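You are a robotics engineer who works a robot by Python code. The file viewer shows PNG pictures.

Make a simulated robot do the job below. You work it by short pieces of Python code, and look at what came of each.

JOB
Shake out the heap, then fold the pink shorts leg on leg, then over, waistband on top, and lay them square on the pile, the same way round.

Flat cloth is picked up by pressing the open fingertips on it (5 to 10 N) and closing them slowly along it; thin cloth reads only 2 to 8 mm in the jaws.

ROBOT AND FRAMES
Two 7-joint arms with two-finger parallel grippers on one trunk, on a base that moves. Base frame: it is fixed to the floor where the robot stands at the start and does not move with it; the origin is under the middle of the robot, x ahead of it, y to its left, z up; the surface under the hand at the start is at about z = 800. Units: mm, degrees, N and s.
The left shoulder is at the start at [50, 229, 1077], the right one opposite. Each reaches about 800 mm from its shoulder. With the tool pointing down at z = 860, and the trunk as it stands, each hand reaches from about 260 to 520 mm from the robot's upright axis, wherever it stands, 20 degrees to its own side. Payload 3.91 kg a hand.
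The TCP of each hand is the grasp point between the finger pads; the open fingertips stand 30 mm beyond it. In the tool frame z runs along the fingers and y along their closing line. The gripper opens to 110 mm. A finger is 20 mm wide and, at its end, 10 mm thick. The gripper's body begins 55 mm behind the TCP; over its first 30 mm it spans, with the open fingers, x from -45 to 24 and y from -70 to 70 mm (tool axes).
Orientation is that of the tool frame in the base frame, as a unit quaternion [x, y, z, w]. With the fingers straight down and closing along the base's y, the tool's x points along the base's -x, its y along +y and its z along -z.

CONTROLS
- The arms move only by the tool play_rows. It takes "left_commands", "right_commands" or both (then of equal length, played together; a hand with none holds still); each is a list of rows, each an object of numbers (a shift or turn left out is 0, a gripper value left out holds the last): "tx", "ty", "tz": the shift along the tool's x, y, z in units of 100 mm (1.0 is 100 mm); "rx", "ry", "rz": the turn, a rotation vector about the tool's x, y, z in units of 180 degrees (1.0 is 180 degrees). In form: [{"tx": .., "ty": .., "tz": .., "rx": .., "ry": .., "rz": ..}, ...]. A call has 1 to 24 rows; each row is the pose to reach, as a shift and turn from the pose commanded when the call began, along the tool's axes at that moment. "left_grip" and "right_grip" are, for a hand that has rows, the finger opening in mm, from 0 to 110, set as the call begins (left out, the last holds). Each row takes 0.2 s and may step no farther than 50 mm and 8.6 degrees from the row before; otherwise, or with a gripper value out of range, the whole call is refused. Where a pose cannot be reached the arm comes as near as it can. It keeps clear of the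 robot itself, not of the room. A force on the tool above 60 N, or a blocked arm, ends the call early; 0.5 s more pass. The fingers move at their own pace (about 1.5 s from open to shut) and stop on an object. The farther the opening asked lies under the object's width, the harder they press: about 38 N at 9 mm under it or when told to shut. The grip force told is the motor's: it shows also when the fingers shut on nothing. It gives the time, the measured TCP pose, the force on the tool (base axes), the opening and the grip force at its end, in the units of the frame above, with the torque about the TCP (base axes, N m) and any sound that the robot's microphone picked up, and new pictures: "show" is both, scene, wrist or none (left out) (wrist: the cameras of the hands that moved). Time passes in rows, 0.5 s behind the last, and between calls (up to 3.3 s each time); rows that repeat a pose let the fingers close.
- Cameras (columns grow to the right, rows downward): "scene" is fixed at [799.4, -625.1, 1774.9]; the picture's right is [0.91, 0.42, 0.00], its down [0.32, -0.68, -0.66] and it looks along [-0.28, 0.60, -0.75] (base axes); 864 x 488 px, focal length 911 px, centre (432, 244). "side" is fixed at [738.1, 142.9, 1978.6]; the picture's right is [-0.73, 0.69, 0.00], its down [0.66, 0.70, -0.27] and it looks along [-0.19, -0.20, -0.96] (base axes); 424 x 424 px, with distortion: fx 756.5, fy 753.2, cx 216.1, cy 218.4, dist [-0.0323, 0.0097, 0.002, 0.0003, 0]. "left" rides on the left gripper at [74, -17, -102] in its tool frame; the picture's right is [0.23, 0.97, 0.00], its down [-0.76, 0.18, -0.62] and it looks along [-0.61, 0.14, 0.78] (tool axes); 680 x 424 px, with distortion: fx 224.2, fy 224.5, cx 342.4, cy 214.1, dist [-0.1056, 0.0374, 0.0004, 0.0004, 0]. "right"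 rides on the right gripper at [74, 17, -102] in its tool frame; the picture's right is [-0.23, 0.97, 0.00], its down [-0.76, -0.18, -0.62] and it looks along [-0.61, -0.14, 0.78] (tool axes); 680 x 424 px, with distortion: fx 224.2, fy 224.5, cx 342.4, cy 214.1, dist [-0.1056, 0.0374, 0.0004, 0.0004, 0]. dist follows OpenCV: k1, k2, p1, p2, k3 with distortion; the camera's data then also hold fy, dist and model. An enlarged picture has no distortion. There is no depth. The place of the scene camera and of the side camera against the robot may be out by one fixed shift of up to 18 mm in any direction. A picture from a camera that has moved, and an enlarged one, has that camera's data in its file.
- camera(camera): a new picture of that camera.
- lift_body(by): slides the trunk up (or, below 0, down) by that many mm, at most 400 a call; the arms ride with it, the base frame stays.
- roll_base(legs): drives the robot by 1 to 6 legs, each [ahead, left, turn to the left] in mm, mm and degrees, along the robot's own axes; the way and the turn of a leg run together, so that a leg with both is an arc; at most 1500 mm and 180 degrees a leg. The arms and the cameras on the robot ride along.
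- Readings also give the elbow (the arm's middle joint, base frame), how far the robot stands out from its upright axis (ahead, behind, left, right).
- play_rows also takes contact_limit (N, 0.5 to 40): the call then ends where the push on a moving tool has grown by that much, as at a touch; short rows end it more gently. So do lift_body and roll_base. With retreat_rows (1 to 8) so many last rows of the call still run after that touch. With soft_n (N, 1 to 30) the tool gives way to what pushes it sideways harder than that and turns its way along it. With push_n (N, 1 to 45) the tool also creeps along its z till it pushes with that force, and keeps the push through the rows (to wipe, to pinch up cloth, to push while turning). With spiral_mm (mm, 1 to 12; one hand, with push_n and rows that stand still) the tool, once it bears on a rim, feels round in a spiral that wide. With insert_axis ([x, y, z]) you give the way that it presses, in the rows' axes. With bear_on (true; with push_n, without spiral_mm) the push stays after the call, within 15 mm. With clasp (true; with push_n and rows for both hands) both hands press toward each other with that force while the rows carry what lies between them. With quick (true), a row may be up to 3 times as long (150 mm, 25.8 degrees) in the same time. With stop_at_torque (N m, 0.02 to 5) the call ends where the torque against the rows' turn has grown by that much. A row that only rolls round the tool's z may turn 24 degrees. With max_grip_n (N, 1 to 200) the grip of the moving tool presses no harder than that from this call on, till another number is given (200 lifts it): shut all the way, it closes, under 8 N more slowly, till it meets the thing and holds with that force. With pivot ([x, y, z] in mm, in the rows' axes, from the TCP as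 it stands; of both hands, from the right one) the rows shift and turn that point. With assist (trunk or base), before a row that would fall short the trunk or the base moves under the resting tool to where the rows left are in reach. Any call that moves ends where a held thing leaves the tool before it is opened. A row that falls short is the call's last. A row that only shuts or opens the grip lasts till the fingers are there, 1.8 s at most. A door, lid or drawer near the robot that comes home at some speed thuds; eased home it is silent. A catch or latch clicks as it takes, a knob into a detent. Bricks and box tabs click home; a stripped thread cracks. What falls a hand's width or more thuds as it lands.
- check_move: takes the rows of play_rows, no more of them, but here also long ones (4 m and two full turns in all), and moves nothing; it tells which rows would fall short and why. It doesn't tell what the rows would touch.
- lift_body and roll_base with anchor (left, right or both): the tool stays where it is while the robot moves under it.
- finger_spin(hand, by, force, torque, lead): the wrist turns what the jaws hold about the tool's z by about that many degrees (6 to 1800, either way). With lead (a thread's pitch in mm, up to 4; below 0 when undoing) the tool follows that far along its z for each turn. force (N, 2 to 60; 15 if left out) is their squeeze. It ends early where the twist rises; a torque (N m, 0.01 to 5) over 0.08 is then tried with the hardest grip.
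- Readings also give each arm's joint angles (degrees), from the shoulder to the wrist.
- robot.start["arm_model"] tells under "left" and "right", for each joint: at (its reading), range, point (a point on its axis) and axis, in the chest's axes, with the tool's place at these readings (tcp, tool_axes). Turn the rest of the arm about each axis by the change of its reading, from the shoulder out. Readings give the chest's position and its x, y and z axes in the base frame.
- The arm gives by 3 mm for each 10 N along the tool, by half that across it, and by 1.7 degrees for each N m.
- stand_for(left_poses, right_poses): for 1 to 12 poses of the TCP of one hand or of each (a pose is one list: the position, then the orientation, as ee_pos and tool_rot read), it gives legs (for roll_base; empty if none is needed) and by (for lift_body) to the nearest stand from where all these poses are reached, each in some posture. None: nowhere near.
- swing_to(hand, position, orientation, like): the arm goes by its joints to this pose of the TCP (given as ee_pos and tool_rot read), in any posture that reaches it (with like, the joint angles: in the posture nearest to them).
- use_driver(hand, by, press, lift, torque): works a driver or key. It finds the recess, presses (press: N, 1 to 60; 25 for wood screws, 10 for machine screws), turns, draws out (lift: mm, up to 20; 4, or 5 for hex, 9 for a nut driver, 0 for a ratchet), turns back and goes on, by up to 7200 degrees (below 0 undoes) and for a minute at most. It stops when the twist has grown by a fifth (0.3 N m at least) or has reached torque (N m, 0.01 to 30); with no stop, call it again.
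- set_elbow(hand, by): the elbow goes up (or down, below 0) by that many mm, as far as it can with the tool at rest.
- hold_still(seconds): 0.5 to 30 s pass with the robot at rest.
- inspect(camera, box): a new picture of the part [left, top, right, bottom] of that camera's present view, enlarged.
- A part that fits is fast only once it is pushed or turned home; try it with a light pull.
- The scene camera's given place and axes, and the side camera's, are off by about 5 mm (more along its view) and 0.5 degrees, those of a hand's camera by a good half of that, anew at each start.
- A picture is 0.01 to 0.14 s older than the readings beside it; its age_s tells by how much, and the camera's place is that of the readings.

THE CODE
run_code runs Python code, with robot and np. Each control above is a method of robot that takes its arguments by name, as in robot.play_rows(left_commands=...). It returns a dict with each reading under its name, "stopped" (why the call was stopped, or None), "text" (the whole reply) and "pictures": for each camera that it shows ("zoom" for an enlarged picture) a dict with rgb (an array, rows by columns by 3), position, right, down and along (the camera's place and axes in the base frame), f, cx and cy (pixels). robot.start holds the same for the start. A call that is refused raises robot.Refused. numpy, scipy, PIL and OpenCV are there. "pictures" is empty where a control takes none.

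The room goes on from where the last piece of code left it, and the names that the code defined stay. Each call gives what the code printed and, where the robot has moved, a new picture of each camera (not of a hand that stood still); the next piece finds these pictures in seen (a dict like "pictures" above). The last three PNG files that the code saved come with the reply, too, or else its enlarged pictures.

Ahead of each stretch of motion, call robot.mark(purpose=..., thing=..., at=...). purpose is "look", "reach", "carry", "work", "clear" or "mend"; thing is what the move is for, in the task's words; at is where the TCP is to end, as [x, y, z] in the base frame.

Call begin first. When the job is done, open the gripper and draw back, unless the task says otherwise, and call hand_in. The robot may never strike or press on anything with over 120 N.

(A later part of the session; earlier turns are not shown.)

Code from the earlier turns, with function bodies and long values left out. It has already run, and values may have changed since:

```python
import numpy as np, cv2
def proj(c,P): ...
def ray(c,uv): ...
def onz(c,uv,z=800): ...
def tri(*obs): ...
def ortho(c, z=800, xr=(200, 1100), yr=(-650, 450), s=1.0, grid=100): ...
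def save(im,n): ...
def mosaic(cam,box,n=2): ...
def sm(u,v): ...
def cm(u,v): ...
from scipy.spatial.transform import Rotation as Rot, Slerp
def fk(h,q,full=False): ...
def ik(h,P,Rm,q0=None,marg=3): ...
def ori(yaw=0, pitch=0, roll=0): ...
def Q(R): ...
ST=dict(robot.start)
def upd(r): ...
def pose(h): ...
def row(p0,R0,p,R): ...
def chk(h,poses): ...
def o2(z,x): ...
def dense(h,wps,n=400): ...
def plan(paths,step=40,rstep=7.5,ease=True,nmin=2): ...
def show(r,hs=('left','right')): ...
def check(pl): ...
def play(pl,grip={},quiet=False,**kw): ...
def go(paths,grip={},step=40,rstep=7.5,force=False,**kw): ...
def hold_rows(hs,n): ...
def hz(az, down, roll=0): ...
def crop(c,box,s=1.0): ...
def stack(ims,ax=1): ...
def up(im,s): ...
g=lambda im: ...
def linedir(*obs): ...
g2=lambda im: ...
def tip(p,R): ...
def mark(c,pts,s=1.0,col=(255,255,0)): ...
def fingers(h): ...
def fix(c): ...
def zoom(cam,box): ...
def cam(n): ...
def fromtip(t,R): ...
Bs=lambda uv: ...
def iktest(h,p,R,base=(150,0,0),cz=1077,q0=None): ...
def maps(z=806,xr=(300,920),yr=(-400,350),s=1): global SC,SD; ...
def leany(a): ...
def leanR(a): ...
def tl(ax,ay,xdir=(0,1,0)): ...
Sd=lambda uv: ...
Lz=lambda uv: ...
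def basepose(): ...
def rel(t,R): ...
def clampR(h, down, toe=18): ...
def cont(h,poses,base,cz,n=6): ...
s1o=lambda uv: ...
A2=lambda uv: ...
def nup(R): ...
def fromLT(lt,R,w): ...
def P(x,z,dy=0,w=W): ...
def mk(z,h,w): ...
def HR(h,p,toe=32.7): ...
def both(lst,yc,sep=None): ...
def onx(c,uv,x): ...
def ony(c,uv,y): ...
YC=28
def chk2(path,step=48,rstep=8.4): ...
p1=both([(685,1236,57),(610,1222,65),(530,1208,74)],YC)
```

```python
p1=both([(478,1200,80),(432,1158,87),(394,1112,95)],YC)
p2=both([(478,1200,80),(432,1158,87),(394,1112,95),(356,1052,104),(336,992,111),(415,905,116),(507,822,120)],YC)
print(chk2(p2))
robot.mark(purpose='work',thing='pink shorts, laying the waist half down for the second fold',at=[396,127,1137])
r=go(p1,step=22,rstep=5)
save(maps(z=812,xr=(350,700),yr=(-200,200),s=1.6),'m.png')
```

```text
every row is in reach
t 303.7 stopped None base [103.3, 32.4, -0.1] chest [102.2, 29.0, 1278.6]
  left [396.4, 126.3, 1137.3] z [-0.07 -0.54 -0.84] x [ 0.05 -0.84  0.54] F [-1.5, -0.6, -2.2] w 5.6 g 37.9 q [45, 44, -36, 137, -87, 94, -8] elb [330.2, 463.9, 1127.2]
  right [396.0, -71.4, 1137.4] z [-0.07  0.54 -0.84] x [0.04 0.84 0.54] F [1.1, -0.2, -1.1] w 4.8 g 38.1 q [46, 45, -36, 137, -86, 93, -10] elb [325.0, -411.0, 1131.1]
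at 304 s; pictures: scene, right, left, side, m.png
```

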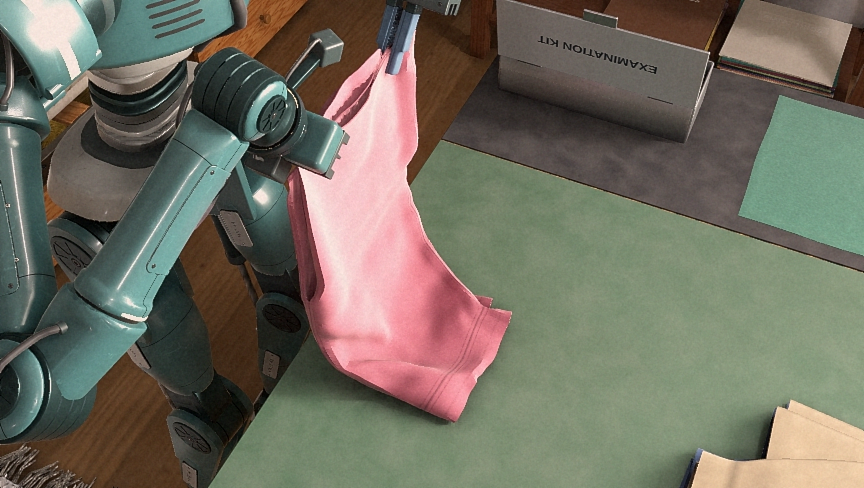

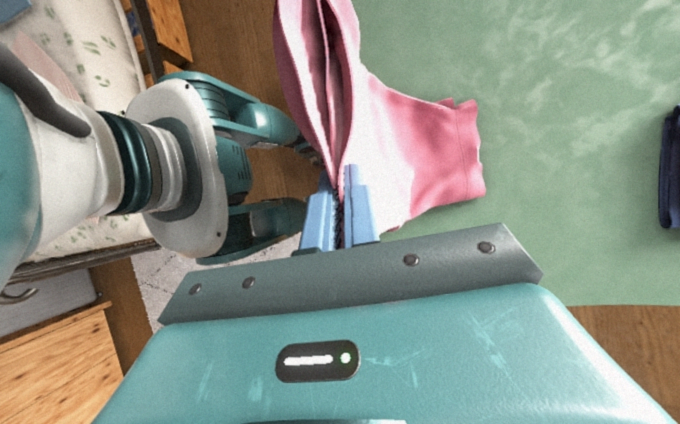

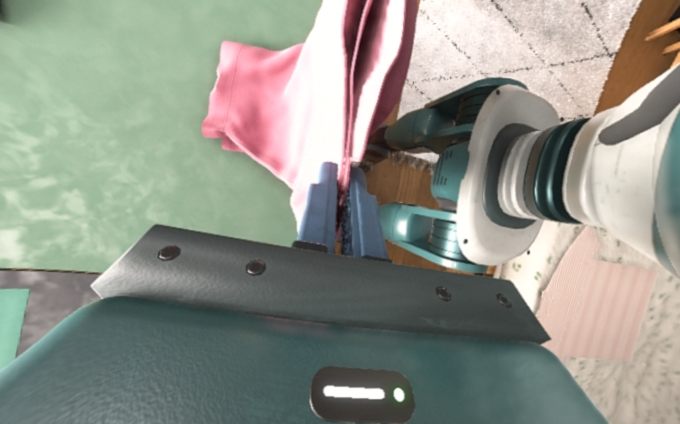

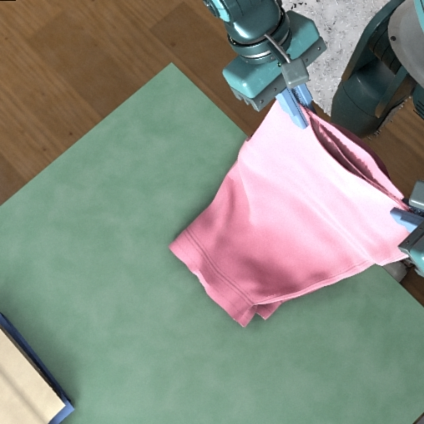

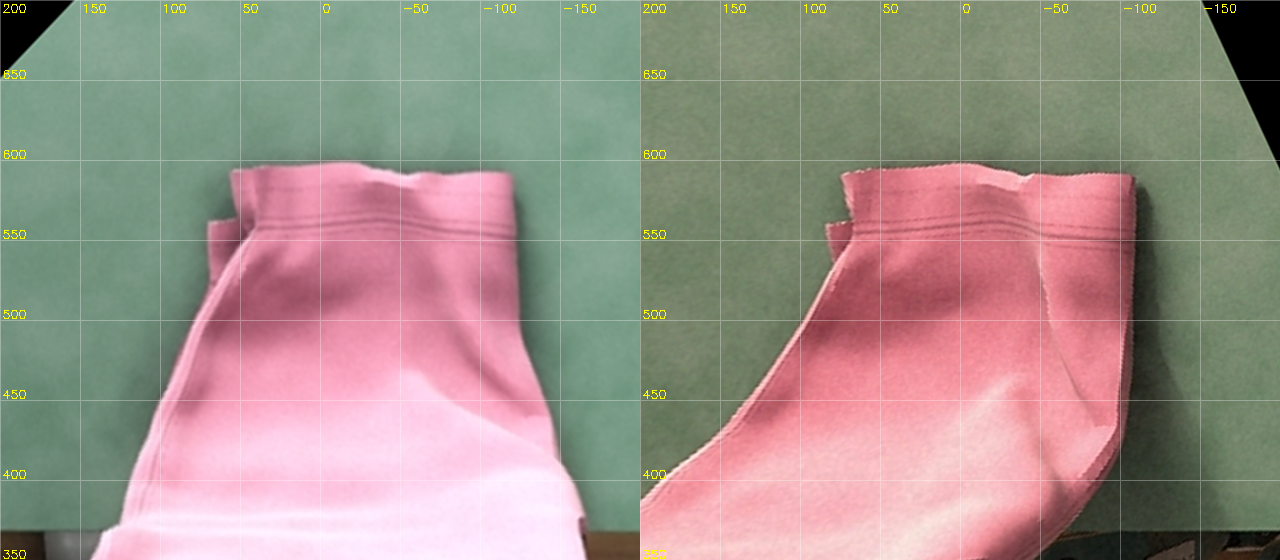

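```python
p2=both([(346,1062,106),(322,1000,114),(345,950,117),(420,885,119),(490,840,121)],YC)
print(chk2(p2))
robot.mark(purpose='work',thing='pink shorts, second fold',at=[505,127,862])
r=go(p2,step=22,rstep=5)
save(maps(z=815,xr=(280,650),yr=(-200,200),s=1.6),'m.png')
save(zoom('scene',[220,200,540,440])['rgb'],'z1.png')
```

```text
every row is in reach
t 307.8 stopped None base [103.3, 32.4, -0.1] chest [102.1, 29.0, 1278.1]
  left [502.6, 126.1, 862.1] z [-0.43 -0.54 -0.72] x [ 0.28 -0.84  0.46] F [-2.6, -0.5, -2.2] w 5.6 g 38.6 q [36, 26, -52, 73, -93, 88, -52] elb [332.1, 379.9, 1054.9]
  right [502.8, -71.0, 861.5] z [-0.43  0.54 -0.72] x [0.28 0.84 0.46] F [0.7, -0.7, -0.3] w 4.8 g 38.1 q [36, 26, -52, 72, -93, 88, -52] elb [329.9, -321.8, 1055.0]
at 309 s; pictures: scene, right, left, side, m.png, z1.png
```

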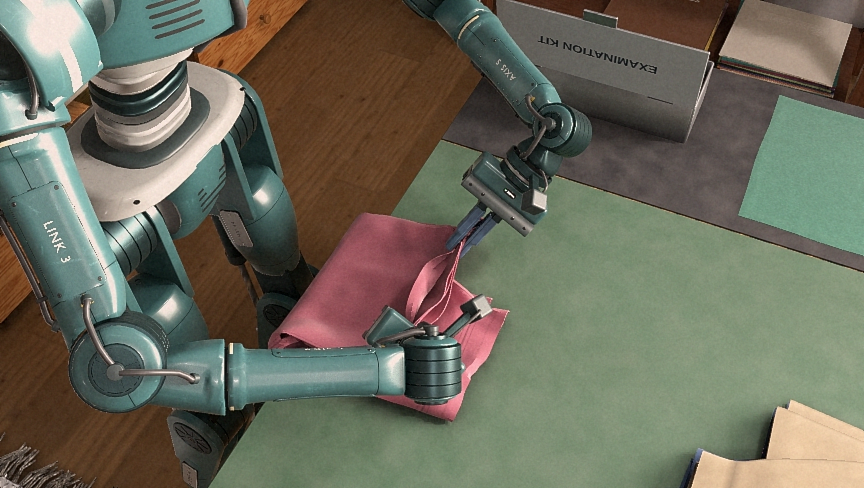

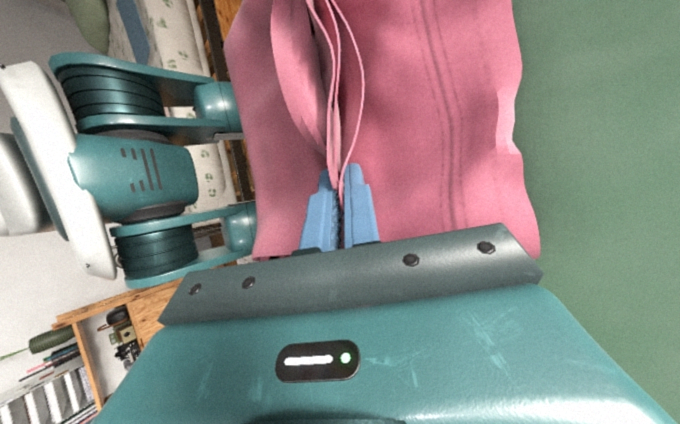

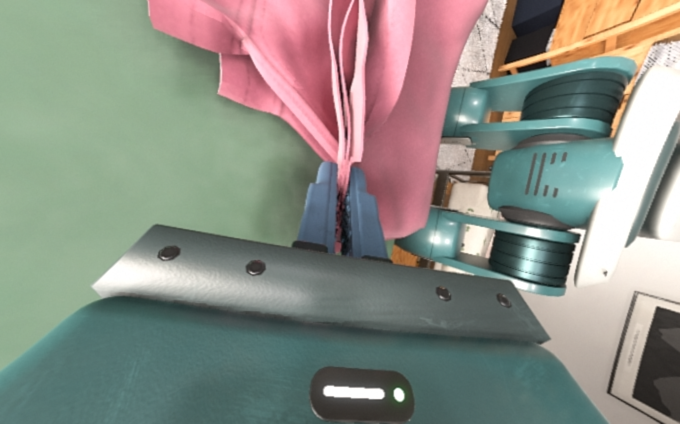

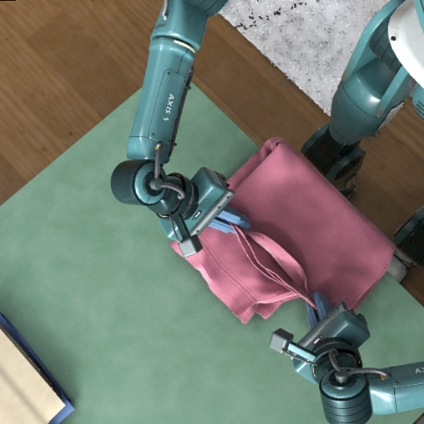

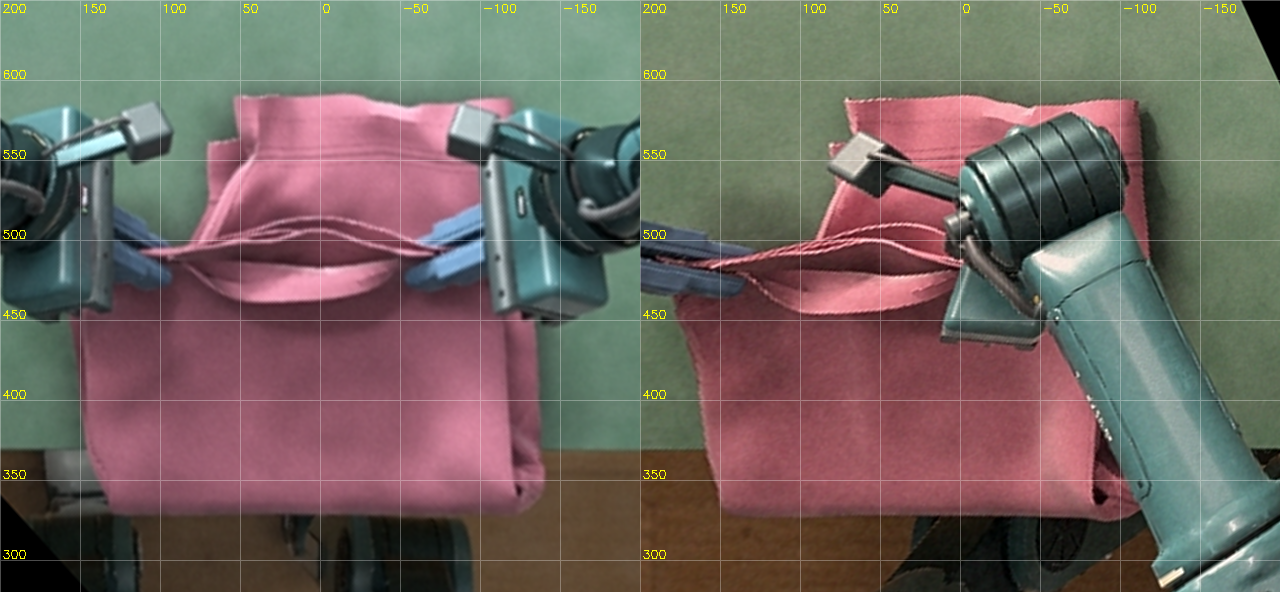

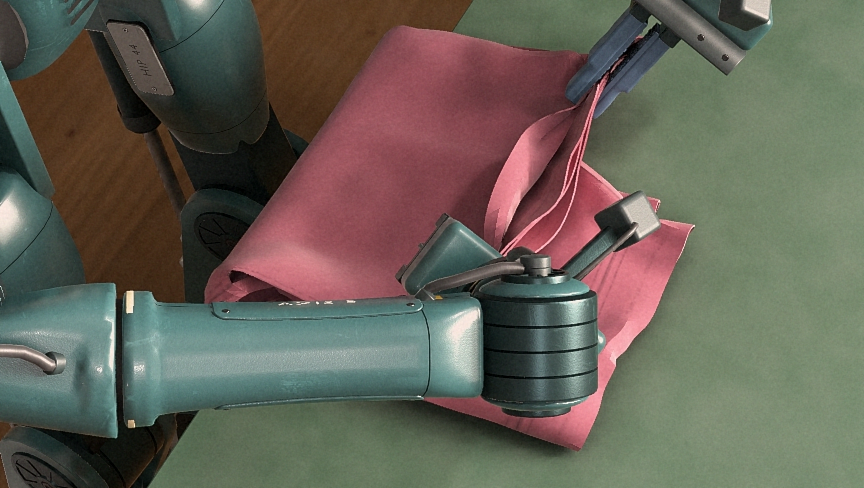

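```python
P_,R_,pts=fk('left',np.array(ST['left_joint angles']),True); print(np.round(pts),np.round(P_))
print(ST['stands out'], ST['chest position'], ST['trunk travel left (down, up)'])
print(robot.start['arm_model']['right']['range'])
```

```text
[[  50.  165.    0.]
 [  50.  229.    0.]
 [  99.  270.  -67.]
 [ 228.  352. -223.]
 [ 313.  312. -251.]
 [ 482.  202. -279.]
 [ 458.  172. -319.]] [ 400.   99. -416.]
[540.0, 300.0, 420.0, 420.0] [102.1, 29.0, 1278.1] [-498.0, 5.0]
[[-66.0, 170.0], [-23.0, 147.0], [-147.0, 147.0], [2.0, 144.0], [-164.0, 164.0], [-115.0, 115.0], [-172.0, 172.0]]
at 309 s; pictures: none, as the robot has not moved
```

```python
def G(p,t,c):
    p=np.radians(p); t=np.radians(t); f=np.array([np.cos(p),0,-np.sin(p)]); y=np.array([0,1.,0])
    return o2(np.cos(t)*f+np.sin(t)*y, c*(-np.sin(t)*f+np.cos(t)*y))
def emu(pR,base,cz):
    # pose seen from another stand, re-expressed at the present stand
    p,R=pR; c=np.array(ST['chest position']); hd=basepose()[1]
    M=Rot.from_euler('z',hd-base[2],degrees=True).as_matrix()
    return M@(np.array(p)-[base[0],base[1],cz])+c, M@R
def track(h,seq,q,n=4):
    P,R=fk(h,q); out=[]
    for (p,Rm),base,cz in seq:
        Rb=Rot.from_euler('z',base[2],degrees=True).as_matrix()
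        p2=Rb.T@(np.array(p)-[base[0],base[1],cz]); R2=Rb.T@Rm; sl=Slerp([0,1],Rot.from_matrix([R,R2])); em=0
        for s in np.linspace(0,1,n+1)[1:]:
            q,e=ik(h,P+(p2-P)*s,sl(s).as_matrix(),q); em=max(em,e)
        P,R=p2,R2; out.append((q.round().astype(int).tolist(),round(float(em),1)))
    return out
import time; t0=time.time()
qs={h:np.array(ST[h+'_joint angles'],float) for h in ('left','right')}
for h,y,c in (('left',5,-1),('right',-180,1),('left',5,1),('right',-180,-1)):
    for t in (10,25,40):
        for bx,cz in ((1110,1130),(1000,1130)):
            b=(bx,-555,90)
            s=1 if h=='left' else -1
            # start from a hanging pose straight ahead, rolled as needed
            seq=[(fromtip([880,y,1100],G(95,t,c)),b,cz),(fromtip([1000,y,960],G(108,t,c)),b,cz),(fromtip([1112,y,852],G(120,t,c)),b,cz)]
            best=None
            for q0 in ([50,25,-40,90,-90,80,-40],[50,25,-40,90,0,-60,0],[50,25,-40,90,0,60,90],[50,25,-40,90,0,60,-90],[60,40,-80,90,-120,60,100]):
                Rb=Rot.from_euler('z',90,degrees=True).as_matrix(); p,Rm=seq[0][0]
                q,e=ik(h,Rb.T@(p-[b[0],b[1],cz]),Rb.T@Rm,np.array(q0,float))
                if e>2: continue
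                o=track(h,seq[1:],q,3); em=max(x[1] for x in o)
                if best is None or em<best[0]: best=(em,q.round().astype(int).tolist(),o[-1][0])
                if em<1: break
            print(h,'c',c,'t',t,'bx',bx,best)
print(time.time()-t0)
```

```text
left c -1 t 10 bx 1110 (0.0, [100, 33, -70, 75, -99, 112, -141], [81, -16, -94, 39, -120, 101, -128])
left c -1 t 10 bx 1000 (57.2, [100, 18, -71, 70, -100, 112, -132], [80, -20, -90, 43, -123, 96, -122])
left c -1 t 25 bx 1110 (0.0, [91, 39, -60, 93, -111, 108, -137], [76, -7, -90, 62, -138, 102, -119])
left c -1 t 25 bx 1000 (34.3, [96, 24, -67, 88, -111, 108, -125], [76, -20, -90, 49, -138, 95, -119])
left c -1 t 40 bx 1110 (0.0, [87, 46, -60, 107, -121, 98, -132], [72, -1, -92, 77, -153, 101, -114])
left c -1 t 40 bx 1000 (13.2, [80, 23, -51, 103, 44, -112, 52], [70, -20, -90, 54, 24, -96, 63])
right c 1 t 10 bx 1110 None
right c 1 t 10 bx 1000 (0.0, [101, -7, -66, 85, -91, 108, 93], [55, 59, -70, 129, -107, 61, 68])
right c 1 t 25 bx 1110 None
right c 1 t 25 bx 1000 (0.0, [99, -8, -66, 96, -105, 112, 99], [54, 62, -77, 138, -135, 55, 87])
right c 1 t 40 bx 1110 None
right c 1 t 40 bx 1000 (20.2, [102, -8, -72, 104, 65, -112, -74], [32, 58, -66, 141, 16, -60, -86])
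left c 1 t 10 bx 1110 (0.0, [100, 33, -70, 75, -99, 112, 39], [81, -16, -94, 39, -120, 101, 52])
left c 1 t 10 bx 1000 (57.2, [101, 18, -71, 70, 80, -112, -132], [80, -20, -90, 43, 57, -96, -122])
left c 1 t 25 bx 1110 (0.0, [86, 37, -53, 93, -117, 112, 41], [72, -7, -85, 62, -144, 104, 58])
left c 1 t 25 bx 1000 (34.3, [91, 22, -60, 88, -117, 112, 53], [76, -20, -90, 49, -138, 95, 61])
left c 1 t 40 bx 1110 (0.0, [72, 36, -38, 107, -134, 110, 39], [66, -1, -85, 77, -161, 103, 61])
left c 1 t 40 bx 1000 (13.3, [81, 24, -52, 103, -135, 111, 53], [70, -20, -90, 54, -156, 96, 63])
right c -1 t 10 bx 1110 None
right c -1 t 10 bx 1000 (0.0, [98, -8, -63, 85, -95, 112, -87], [49, 58, -63, 129, -108, 64, -114])
right c -1 t 25 bx 1110 None
right c -1 t 25 bx 1000 (0.0, [100, -7, -67, 96, -104, 111, -81], [56, 63, -79, 138, -136, 55, -92])
right c -1 t 40 bx 1110 None
right c -1 t 40 bx 1000 (20.2, [102, -8, -72, 104, 65, -112, 106], [32, 58, -66, 141, 16, -60, 94])
7.70372462272644
at 309 s; pictures: none, as the robot has not moved
```

```python
def emuchk(seqs):
    a={}
    for h,seq in seqs.items():
        p0,R0=pose(h); a[h+'_commands']=[row(p0,R0,*emu(*s)) for s in seq]
    return robot.check_move(**a)['text']
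for cz in (1000,930,860):
  for b in ((-150,0,0),(-150,-100,15)):
    for h,y,c,t in (('left',95,-1,15),('right',-92,1,22)):
        seq=[(fromtip([480,y,1000],G(85,t*0+( -15 if h=='left' else 25),c)),(0,0,0),1200),(fromtip([330,y,900],G(45,t,c)),b,(cz+1100)/2),(fromtip([300,y,815],G(15,t,c)),b,cz),(fromtip([360,y,805],G(15,t,c)),b,cz)]
        print(cz,b,h,track(h,seq,qs[h],4)[1:])
```

```text
1000 (-150, 0, 0) left [([86, 24, -86, 120, -137, 112, 1], 0.0), ([107, 3, -132, 128, -146, 112, 55], 0.0), ([107, 4, -135, 118, -149, 101, 50], 0.0)]
1000 (-150, 0, 0) right [([50, 42, -47, 131, -137, 80, -31], 0.0), ([-14, -20, -5, 139, -161, 60, -120], 15.8), ([-2, -20, -1, 128, -161, 58, -120], 3.3)]
1000 (-150, -100, 15) left [([72, 24, -72, 117, -149, 105, -24], 0.0), ([112, 6, -139, 128, -161, 96, 51], 0.0), ([111, 5, -140, 116, -161, 85, 49], 0.0)]
1000 (-150, -100, 15) right [([52, 41, -51, 136, -147, 92, -14], 0.0), ([117, 6, -144, 141, -161, 100, 66], 26.1), ([117, 13, -144, 131, -161, 87, 58], 40.6)]
930 (-150, 0, 0) left [([92, 24, -85, 120, -130, 112, 1], 0.0), ([114, 9, -122, 133, -140, 112, 46], 0.0), ([114, 11, -127, 123, -146, 101, 41], 0.0)]
930 (-150, 0, 0) right [([56, 41, -45, 130, -132, 85, -30], 0.0), ([2, -11, -6, 141, -161, 72, -105], 26.0), ([11, 2, -10, 133, -161, 67, -92], 17.4)]
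930 (-150, -100, 15) left [([76, 23, -69, 116, -144, 107, -25], 0.0), ([109, 21, -121, 133, -161, 98, 29], 0.0), ([109, 18, -123, 121, -161, 88, 29], 0.0)]
930 (-150, -100, 15) right [([58, 40, -49, 136, -140, 97, -14], 0.0), ([128, 9, -143, 141, -161, 91, 64], 32.2), ([130, 19, -144, 137, -161, 79, 56], 23.0)]
860 (-150, 0, 0) left [([98, 24, -84, 119, -124, 112, 1], 0.0), ([120, 16, -111, 134, -135, 112, 35], 0.0), ([119, 18, -116, 125, -141, 102, 30], 0.0)]
860 (-150, 0, 0) right [([62, 39, -43, 129, -127, 89, -30], 0.0), ([44, 34, -36, 141, -158, 81, -43], 29.6), ([49, 43, -46, 135, -161, 69, -34], 16.0)]
860 (-150, -100, 15) left [([81, 22, -67, 115, -140, 110, -26], 0.0), ([95, 30, -92, 134, -161, 104, 3], 0.0), ([98, 27, -98, 122, -161, 93, 5], 0.0)]
860 (-150, -100, 15) right [([64, 39, -47, 135, -134, 100, -14], 0.0), ([85, 37, -80, 141, -161, 103, 1], 39.4), ([138, 32, -139, 140, -161, 71, 44], 30.0)]
at 309 s; pictures: none, as the robot has not moved
```

```python
def short(s): 
    import re
    return re.sub(r'; with assist[^)]*','',s).replace(' (1 is at the shoulder)','').replace('\n',' | ')[:520]
for cz in (1105,1020,940):
  for b in ((-180,0,0),(-180,60,0)):
    for tL,tR in ((15,32),(22,35)):
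        S={}
        for h,y,c,t,t0 in (('left',95,-1,tL,-15),('right',-92,1,tR,33)):
            S[h]=[(fromtip([500,y*1.3,960],G(90,t0,c)),(103,29,0),1278),(fromtip([330,y,900],G(45,t,c)),b,cz),(fromtip([305,y,810],G(18,t,c)),b,cz),(fromtip([360,y,805],G(18,t,c)),b,cz)]
        print(cz,b,tL,tR,short(emuchk(S)))
```

```text
1105 (-180, 0, 0) 15 32 every row is in reach
1105 (-180, 0, 0) 22 35 every row is in reach
1105 (-180, 60, 0) 15 32 every row is in reach
1105 (-180, 60, 0) 22 35 every row is in reach
1020 (-180, 0, 0) 15 32 every row is in reach
1020 (-180, 0, 0) 22 35 every row is in reach
1020 (-180, 60, 0) 15 32 every row is in reach
1020 (-180, 60, 0) 22 35 every row is in reach
940 (-180, 0, 0) 15 32 every row is in reach
940 (-180, 0, 0) 22 35 every row is in reach
940 (-180, 60, 0) 15 32 every row is in reach
940 (-180, 60, 0) 22 35 every row is in reach
at 309 s; pictures: scene, side
```

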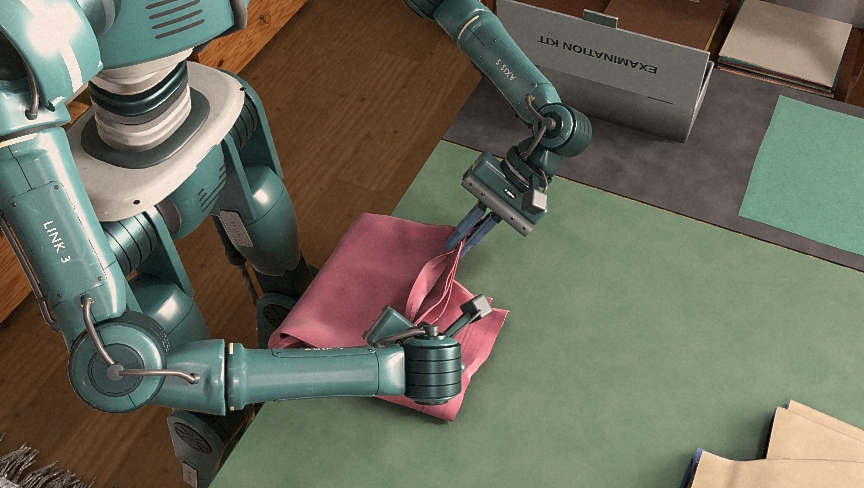

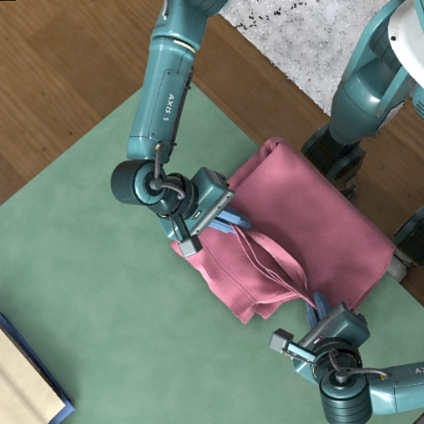

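```python
def chain(tL,tR,bs,be,czs,cze,p0=100,pe=118):
    S={}; b=(-180,0,0)
    for h,y,c,t,t0,yp in (('left',95,-1,tL,-15,3),('right',-92,1,tR,33,-184)):
        S[h]=[(fromtip([500,y*1.3,960],G(90,t0,c)),(103,29,0),1278),(fromtip([330,y,900],G(45,t,c)),b,1105),(fromtip([360,y,805],G(18,t,c)),b,1105),
              (fromtip([370,y,950],G(50,t,c)),b,1105),(fromtip([360,y,1150],G(75,t,c)),b,czs)]
        # half turned, in the robot's own frame
        Rz=Rot.from_euler('z',-45,degrees=True).as_matrix(); tp=np.array([320,40,1150])+Rz@[0,y,0]
        S[h]+=[(fromtip(tp,Rz@G(85,t,c)),b,czs),(fromtip([890,yp,1140],G(p0,t,c)),bs,czs),(fromtip([895,yp,1090],G(p0,t,c)),bs,czs),(fromtip([1000,yp,980],G((p0+pe)/2,t,c)),bs,czs),
               (fromtip([1060,yp,910],G(pe-3,t,c)),be,cze),(fromtip([1105,yp,856],G(pe,t,c)),be,cze),(fromtip([1150,yp-15,890],G(pe,t,c)),be,cze)]
    return S
for tL,tR in ((18,32),(25,35)):
  for bs,be,czs,cze in (((1060,-555,90),)*2+(1150,1150),((1090,-555,90),)*2+(1150,1150),((1060,-555,85),)*2+(1150,1150),((1100,-555,95),)*2+(1150,1150),((1000,-555,90),(1110,-555,90),1150,1150)):
    print(tL,tR,bs,be,czs,short(emuchk(chain(tL,tR,bs,be,czs,cze))))
```

```text
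18 32 (1060, -555, 90) (1060, -555, 90) 1150 left hand would fall short: row 12 (row 12: joint 2 at its end; short by 30.0 mm and 0.0 degrees; no clear posture reaches the last pose from here; it does with the base 100.0 mm ahead and 0.0 to the left; it does with the tool turned by [0.0, -13.0, -7.0] degrees about the base axes) | right hand would fall short: row 12 (row 12: joint 4 at its end; short by 14.0 mm and 0.0 degrees; the last pose is in reach with the trunk moved by -250.0 mm)
18 32 (1090, -555, 90) (1090, -555, 90) 1150 every row is in reach
18 32 (1060, -555, 85) (1060, -555, 85) 1150 every row is in reach
18 32 (1100, -555, 95) (1100, -555, 95) 1150 left hand would fall short: row 12 (row 12: joint 2 at its end; short by 17.0 mm and 0.0 degrees; no clear posture reaches the last pose from here; it does with the base 100.0 mm ahead and 0.0 to the left; it does with the tool turned by [-14.0, 3.0, -4.0] degrees about the base axes) | right hand would fall short: row 12 (row 12: joint 4 at its end; short by 19.0 mm and 0.0 degrees; the last pose is in reach with the trunk moved by -250.0 mm)
18 32 (1000, -555, 90) (1110, -555, 90) 1150 every row is in reach
25 35 (1060, -555, 90) (1060, -555, 90) 1150 right hand would fall short: row 12 (row 12: joint 4 at its end; short by 20.0 mm and 0.0 degrees; the last pose is in reach with the trunk moved by -250.0 mm)
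25 35 (1090, -555, 90) (1090, -555, 90) 1150 right hand would fall short: row 12 (row 12: joint 4 at its end; short by 7.0 mm and 0.0 degrees; the last pose is in reach with the trunk moved by -250.0 mm)
25 35 (1060, -555, 85) (1060, -555, 85) 1150 every row is in reach
25 35 (1100, -555, 95) (1100, -555, 95) 1150 right hand would fall short: row 12 (row 12: joint 4, 5 at its end; short by 23.0 mm and 0.0 degrees; the last pose is in reach with the trunk moved by -250.0 mm)
25 35 (1000, -555, 90) (1110, -555, 90) 1150 every row is in reach
at 309 s; pictures: scene, side
```

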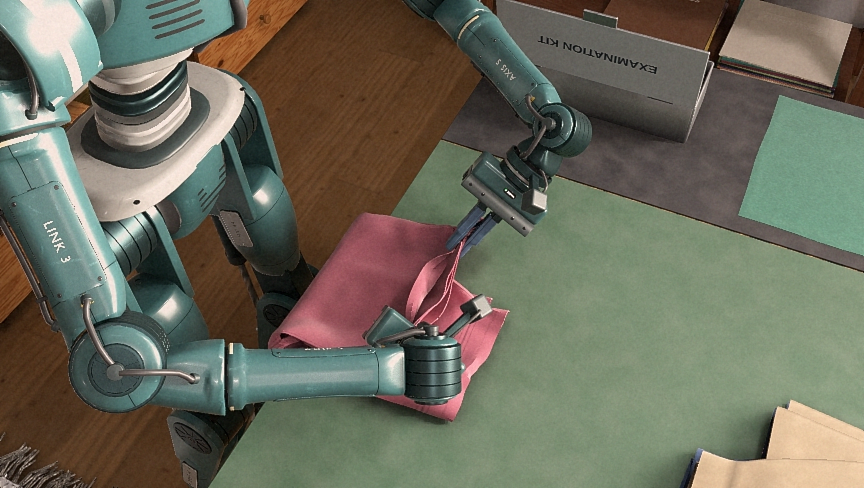

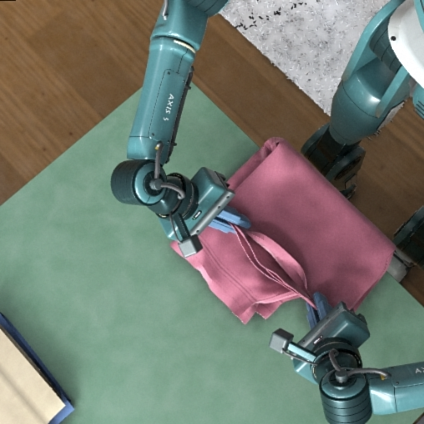

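```python
r=go(both([(505,831,127)],YC),step=10,rstep=4)
robot.mark(purpose='clear',thing='hems of the pink shorts',at=[570,165,915])
def wd(d,dz):
    out={}
    for h in ('left','right'):
        p,R=pose(h); out[h]=[(p-R[:,2]*a+[0,0,b],R) for a,b in zip(d,dz)]
    return out
pl=plan(wd([2,30,62],[5,4,8]),step=12,rstep=5)
for h in pl: pl[h]=[pl[h][0]]+pl[h]
print(check(pl))
r=play(pl,grip={'left':26,'right':26})
save(maps(z=815,xr=(280,650),yr=(-200,200),s=1.6),'m.png')
save(zoom('scene',[220,200,540,440])['rgb'],'z1.png')
```

```text
t 310.2 stopped None base [103.3, 32.4, -0.1] chest [101.9, 29.0, 1278.1]
  left [520.1, 127.6, 850.6] z [-0.51 -0.54 -0.67] x [ 0.32 -0.84  0.43] F [-2.7, -0.6, -2.1] w 5.6 g 37.5 q [40, 21, -53, 58, -90, 93, -56] elb [354.0, 350.9, 1059.7]
  right [519.5, -70.7, 851.4] z [-0.51  0.54 -0.67] x [0.33 0.84 0.43] F [0.8, -0.8, 0.2] w 4.8 g 37.8 q [41, 20, -53, 58, -90, 93, -56] elb [353.1, -294.1, 1061.0]
every row is in reach
t 312.4 stopped None base [103.3, 32.4, -0.1] chest [101.9, 28.9, 1277.9]
  left [551.4, 160.9, 900.2] z [-0.51 -0.54 -0.67] x [ 0.32 -0.84  0.43] F [-2.5, -0.6, -2.4] w 26.4 g 0.0 q [46, 23, -51, 57, -88, 99, -56] elb [371.0, 366.1, 1085.2]
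  right [551.8, -104.9, 900.8] z [-0.51  0.54 -0.67] x [0.33 0.84 0.43] F [1.3, -0.9, 0.2] w 25.6 g 0.0 q [46, 23, -51, 57, -87, 99, -56] elb [370.0, -307.7, 1086.0]
at 312 s; pictures: scene, right, left, side, m.png, z1.png
```

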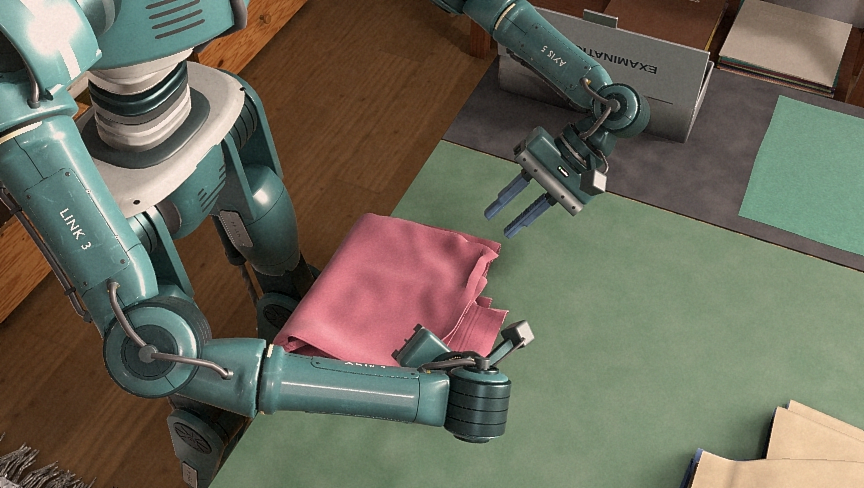

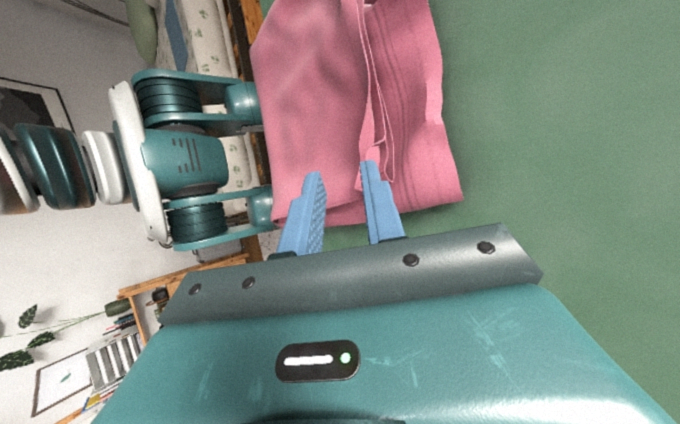

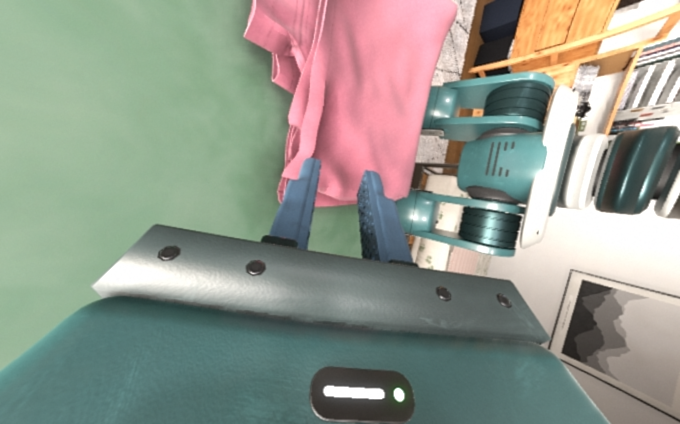

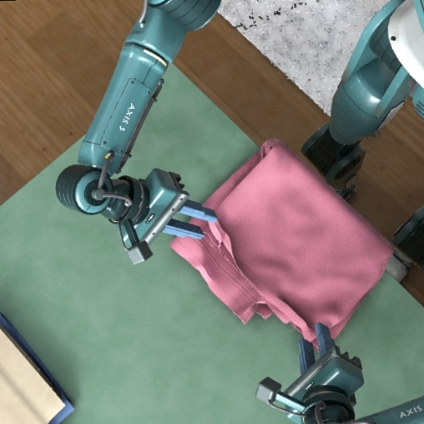

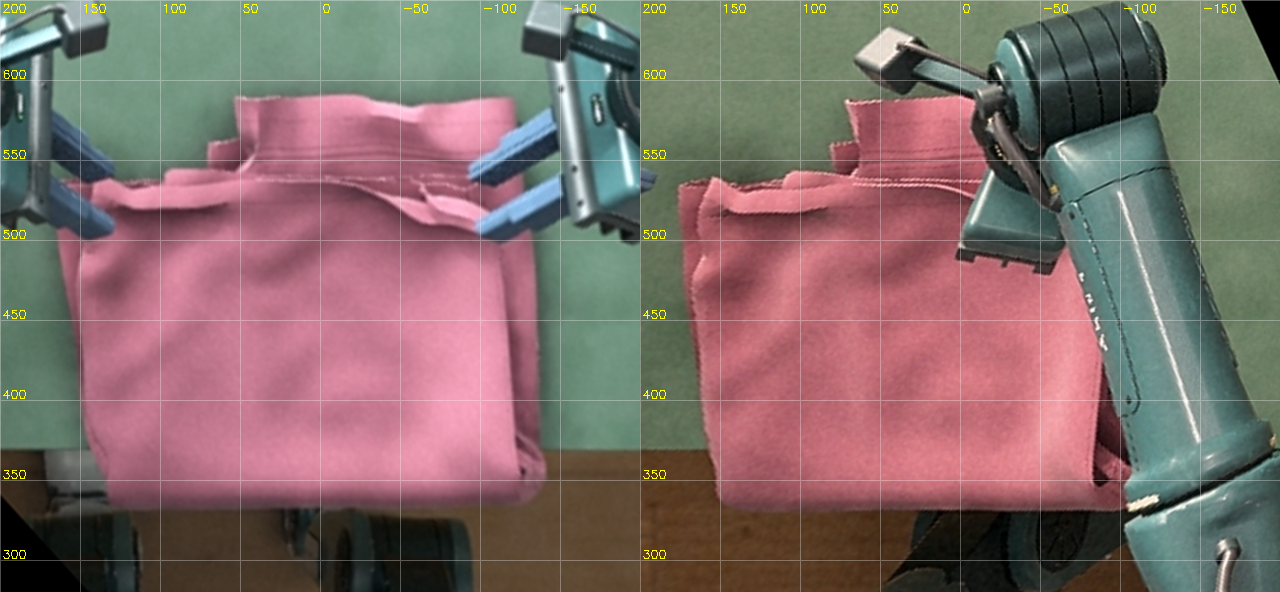

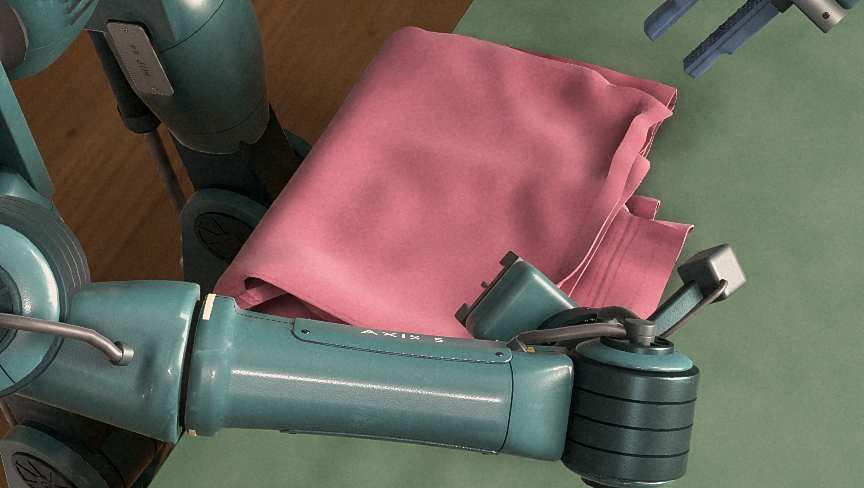

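```python
TL,TR=18,32
YL,YR=98,-88
def GL(p): return G(p,TL,-1)
def GR(p): return G(p,TR,1)
dx,dy,dz=283,29,173
path={'left':[fromtip([560,150,935],G(95,-15,-1)),fromtip([575,YL+dy,985],G(50,8,-1)),fromtip([293+dx,YL-21+dy,812+dz],GL(18))],
      'right':[fromtip([560,-95,935],G(95,32,1)),fromtip([575,YR+dy-30,985],G(50,32,1)),fromtip([293+dx,YR-40+dy,812+dz],GR(18))]}
print(chk2(path))
robot.mark(purpose='reach',thing='fold of the pink shorts',at=[266,68,821])
r=go(path,grip={'left':90,'right':90},step=30,rstep=7)
r=upd(robot.roll_base(legs=[[-dx,-dy,0]])); show(r,['left','right'])
```

```text
every row is in reach
t 316.7 stopped None base [103.3, 32.4, -0.1] chest [102.0, 28.8, 1277.5]
  left [549.5, 97.4, 993.4] z [ 0.91  0.31 -0.29] x [ 0.3  -0.95 -0.09] F [-1.0, -0.9, 0.7] w 90.0 g 0.2 q [82, 6, -128, 109, -164, 112, 42] elb [458.0, 273.0, 1218.8]
  right [551.7, -115.2, 992.8] z [ 0.8   0.54 -0.26] x [-0.51  0.84  0.16] F [0.4, -0.4, 0.6] w 90.4 g 0.1 q [-2, 42, -29, 119, -163, 19, -62] elb [159.9, -399.9, 1040.0]
t 319.3 stopped None base [-182.4, -0.2, -0.1] chest [-179.9, 1.4, 1277.5]
  left [267.4, 69.3, 993.6] z [ 0.9   0.31 -0.29] x [ 0.29 -0.95 -0.09] F [-0.8, -0.6, 0.6] w 90.0 g 0.1 q [82, 6, -128, 109, -164, 112, 42] elb [176.0, 246.1, 1218.9]
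  right [269.3, -142.8, 993.1] z [ 0.8   0.53 -0.26] x [-0.51  0.85  0.16] F [0.2, -0.2, 0.7] w 90.4 g 0.1 q [-2, 42, -29, 120, -163, 20, -62] elb [-122.0, -427.9, 1040.1]
at 319 s; pictures: scene, right, left, side
```

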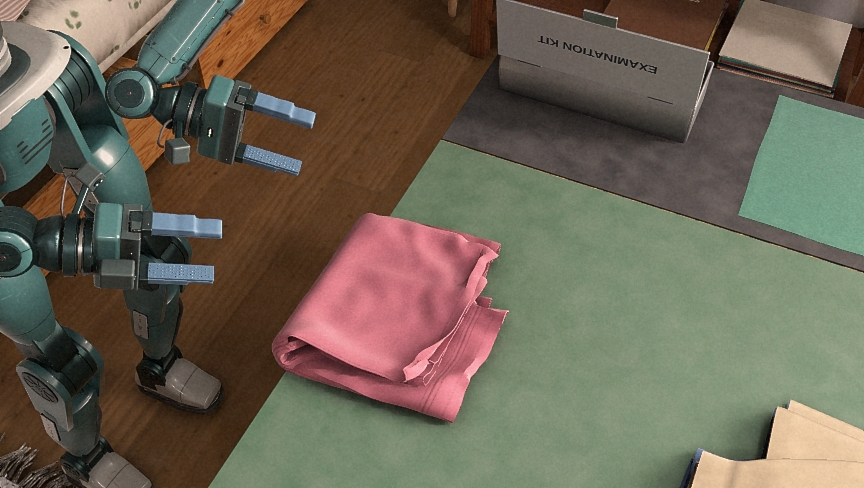

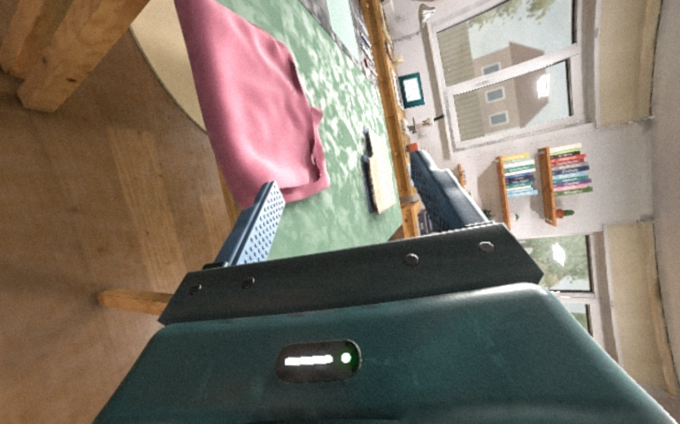

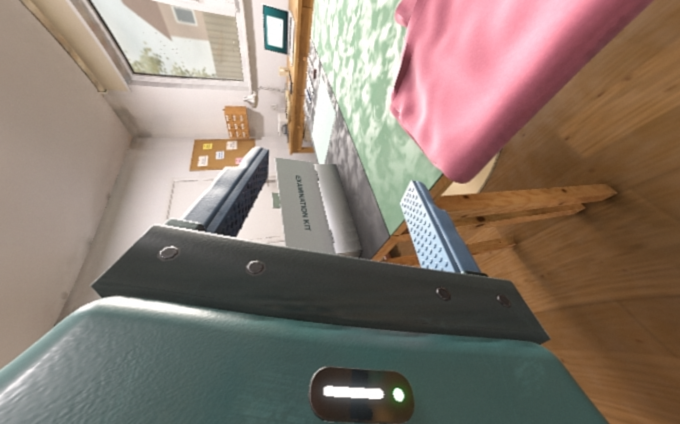

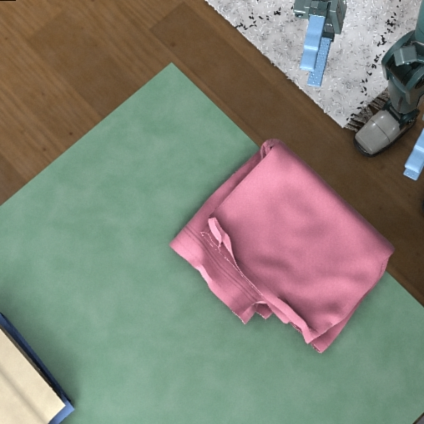

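```python
z1=zoom('scene',[260,200,520,430]); z2=zoom('side',[160,125,405,370]); 
save(z1['rgb'],'z1.png'); save(up(z2['rgb'],2),'z2.png')
r=upd(robot.lift_body(by=-172)); show(r,['left','right'])
A=cam('left'); B=cam('right')
save(stack([up(g(A['rgb']),1.5),up(g(B['rgb']),1.5)],0),'hh.png')
```

```text
t 321.9 stopped None base [-182.5, -0.2, -0.1] chest [-180.2, 1.5, 1105.0]
  left [267.4, 69.6, 822.4] z [ 0.9   0.31 -0.29] x [ 0.29 -0.95 -0.09] F [-1.1, -0.9, 0.6] w 90.0 g 0.1 q [82, 6, -128, 109, -164, 112, 42] elb [176.2, 246.1, 1048.1]
  right [269.3, -142.8, 821.9] z [ 0.8   0.53 -0.26] x [-0.51  0.85  0.16] F [0.5, -0.8, 0.7] w 90.4 g 0.0 q [-2, 42, -29, 120, -163, 20, -62] elb [-121.9, -428.1, 867.0]
at 322 s; pictures: scene, right, left, side, z1.png, z2.png, hh.png
```

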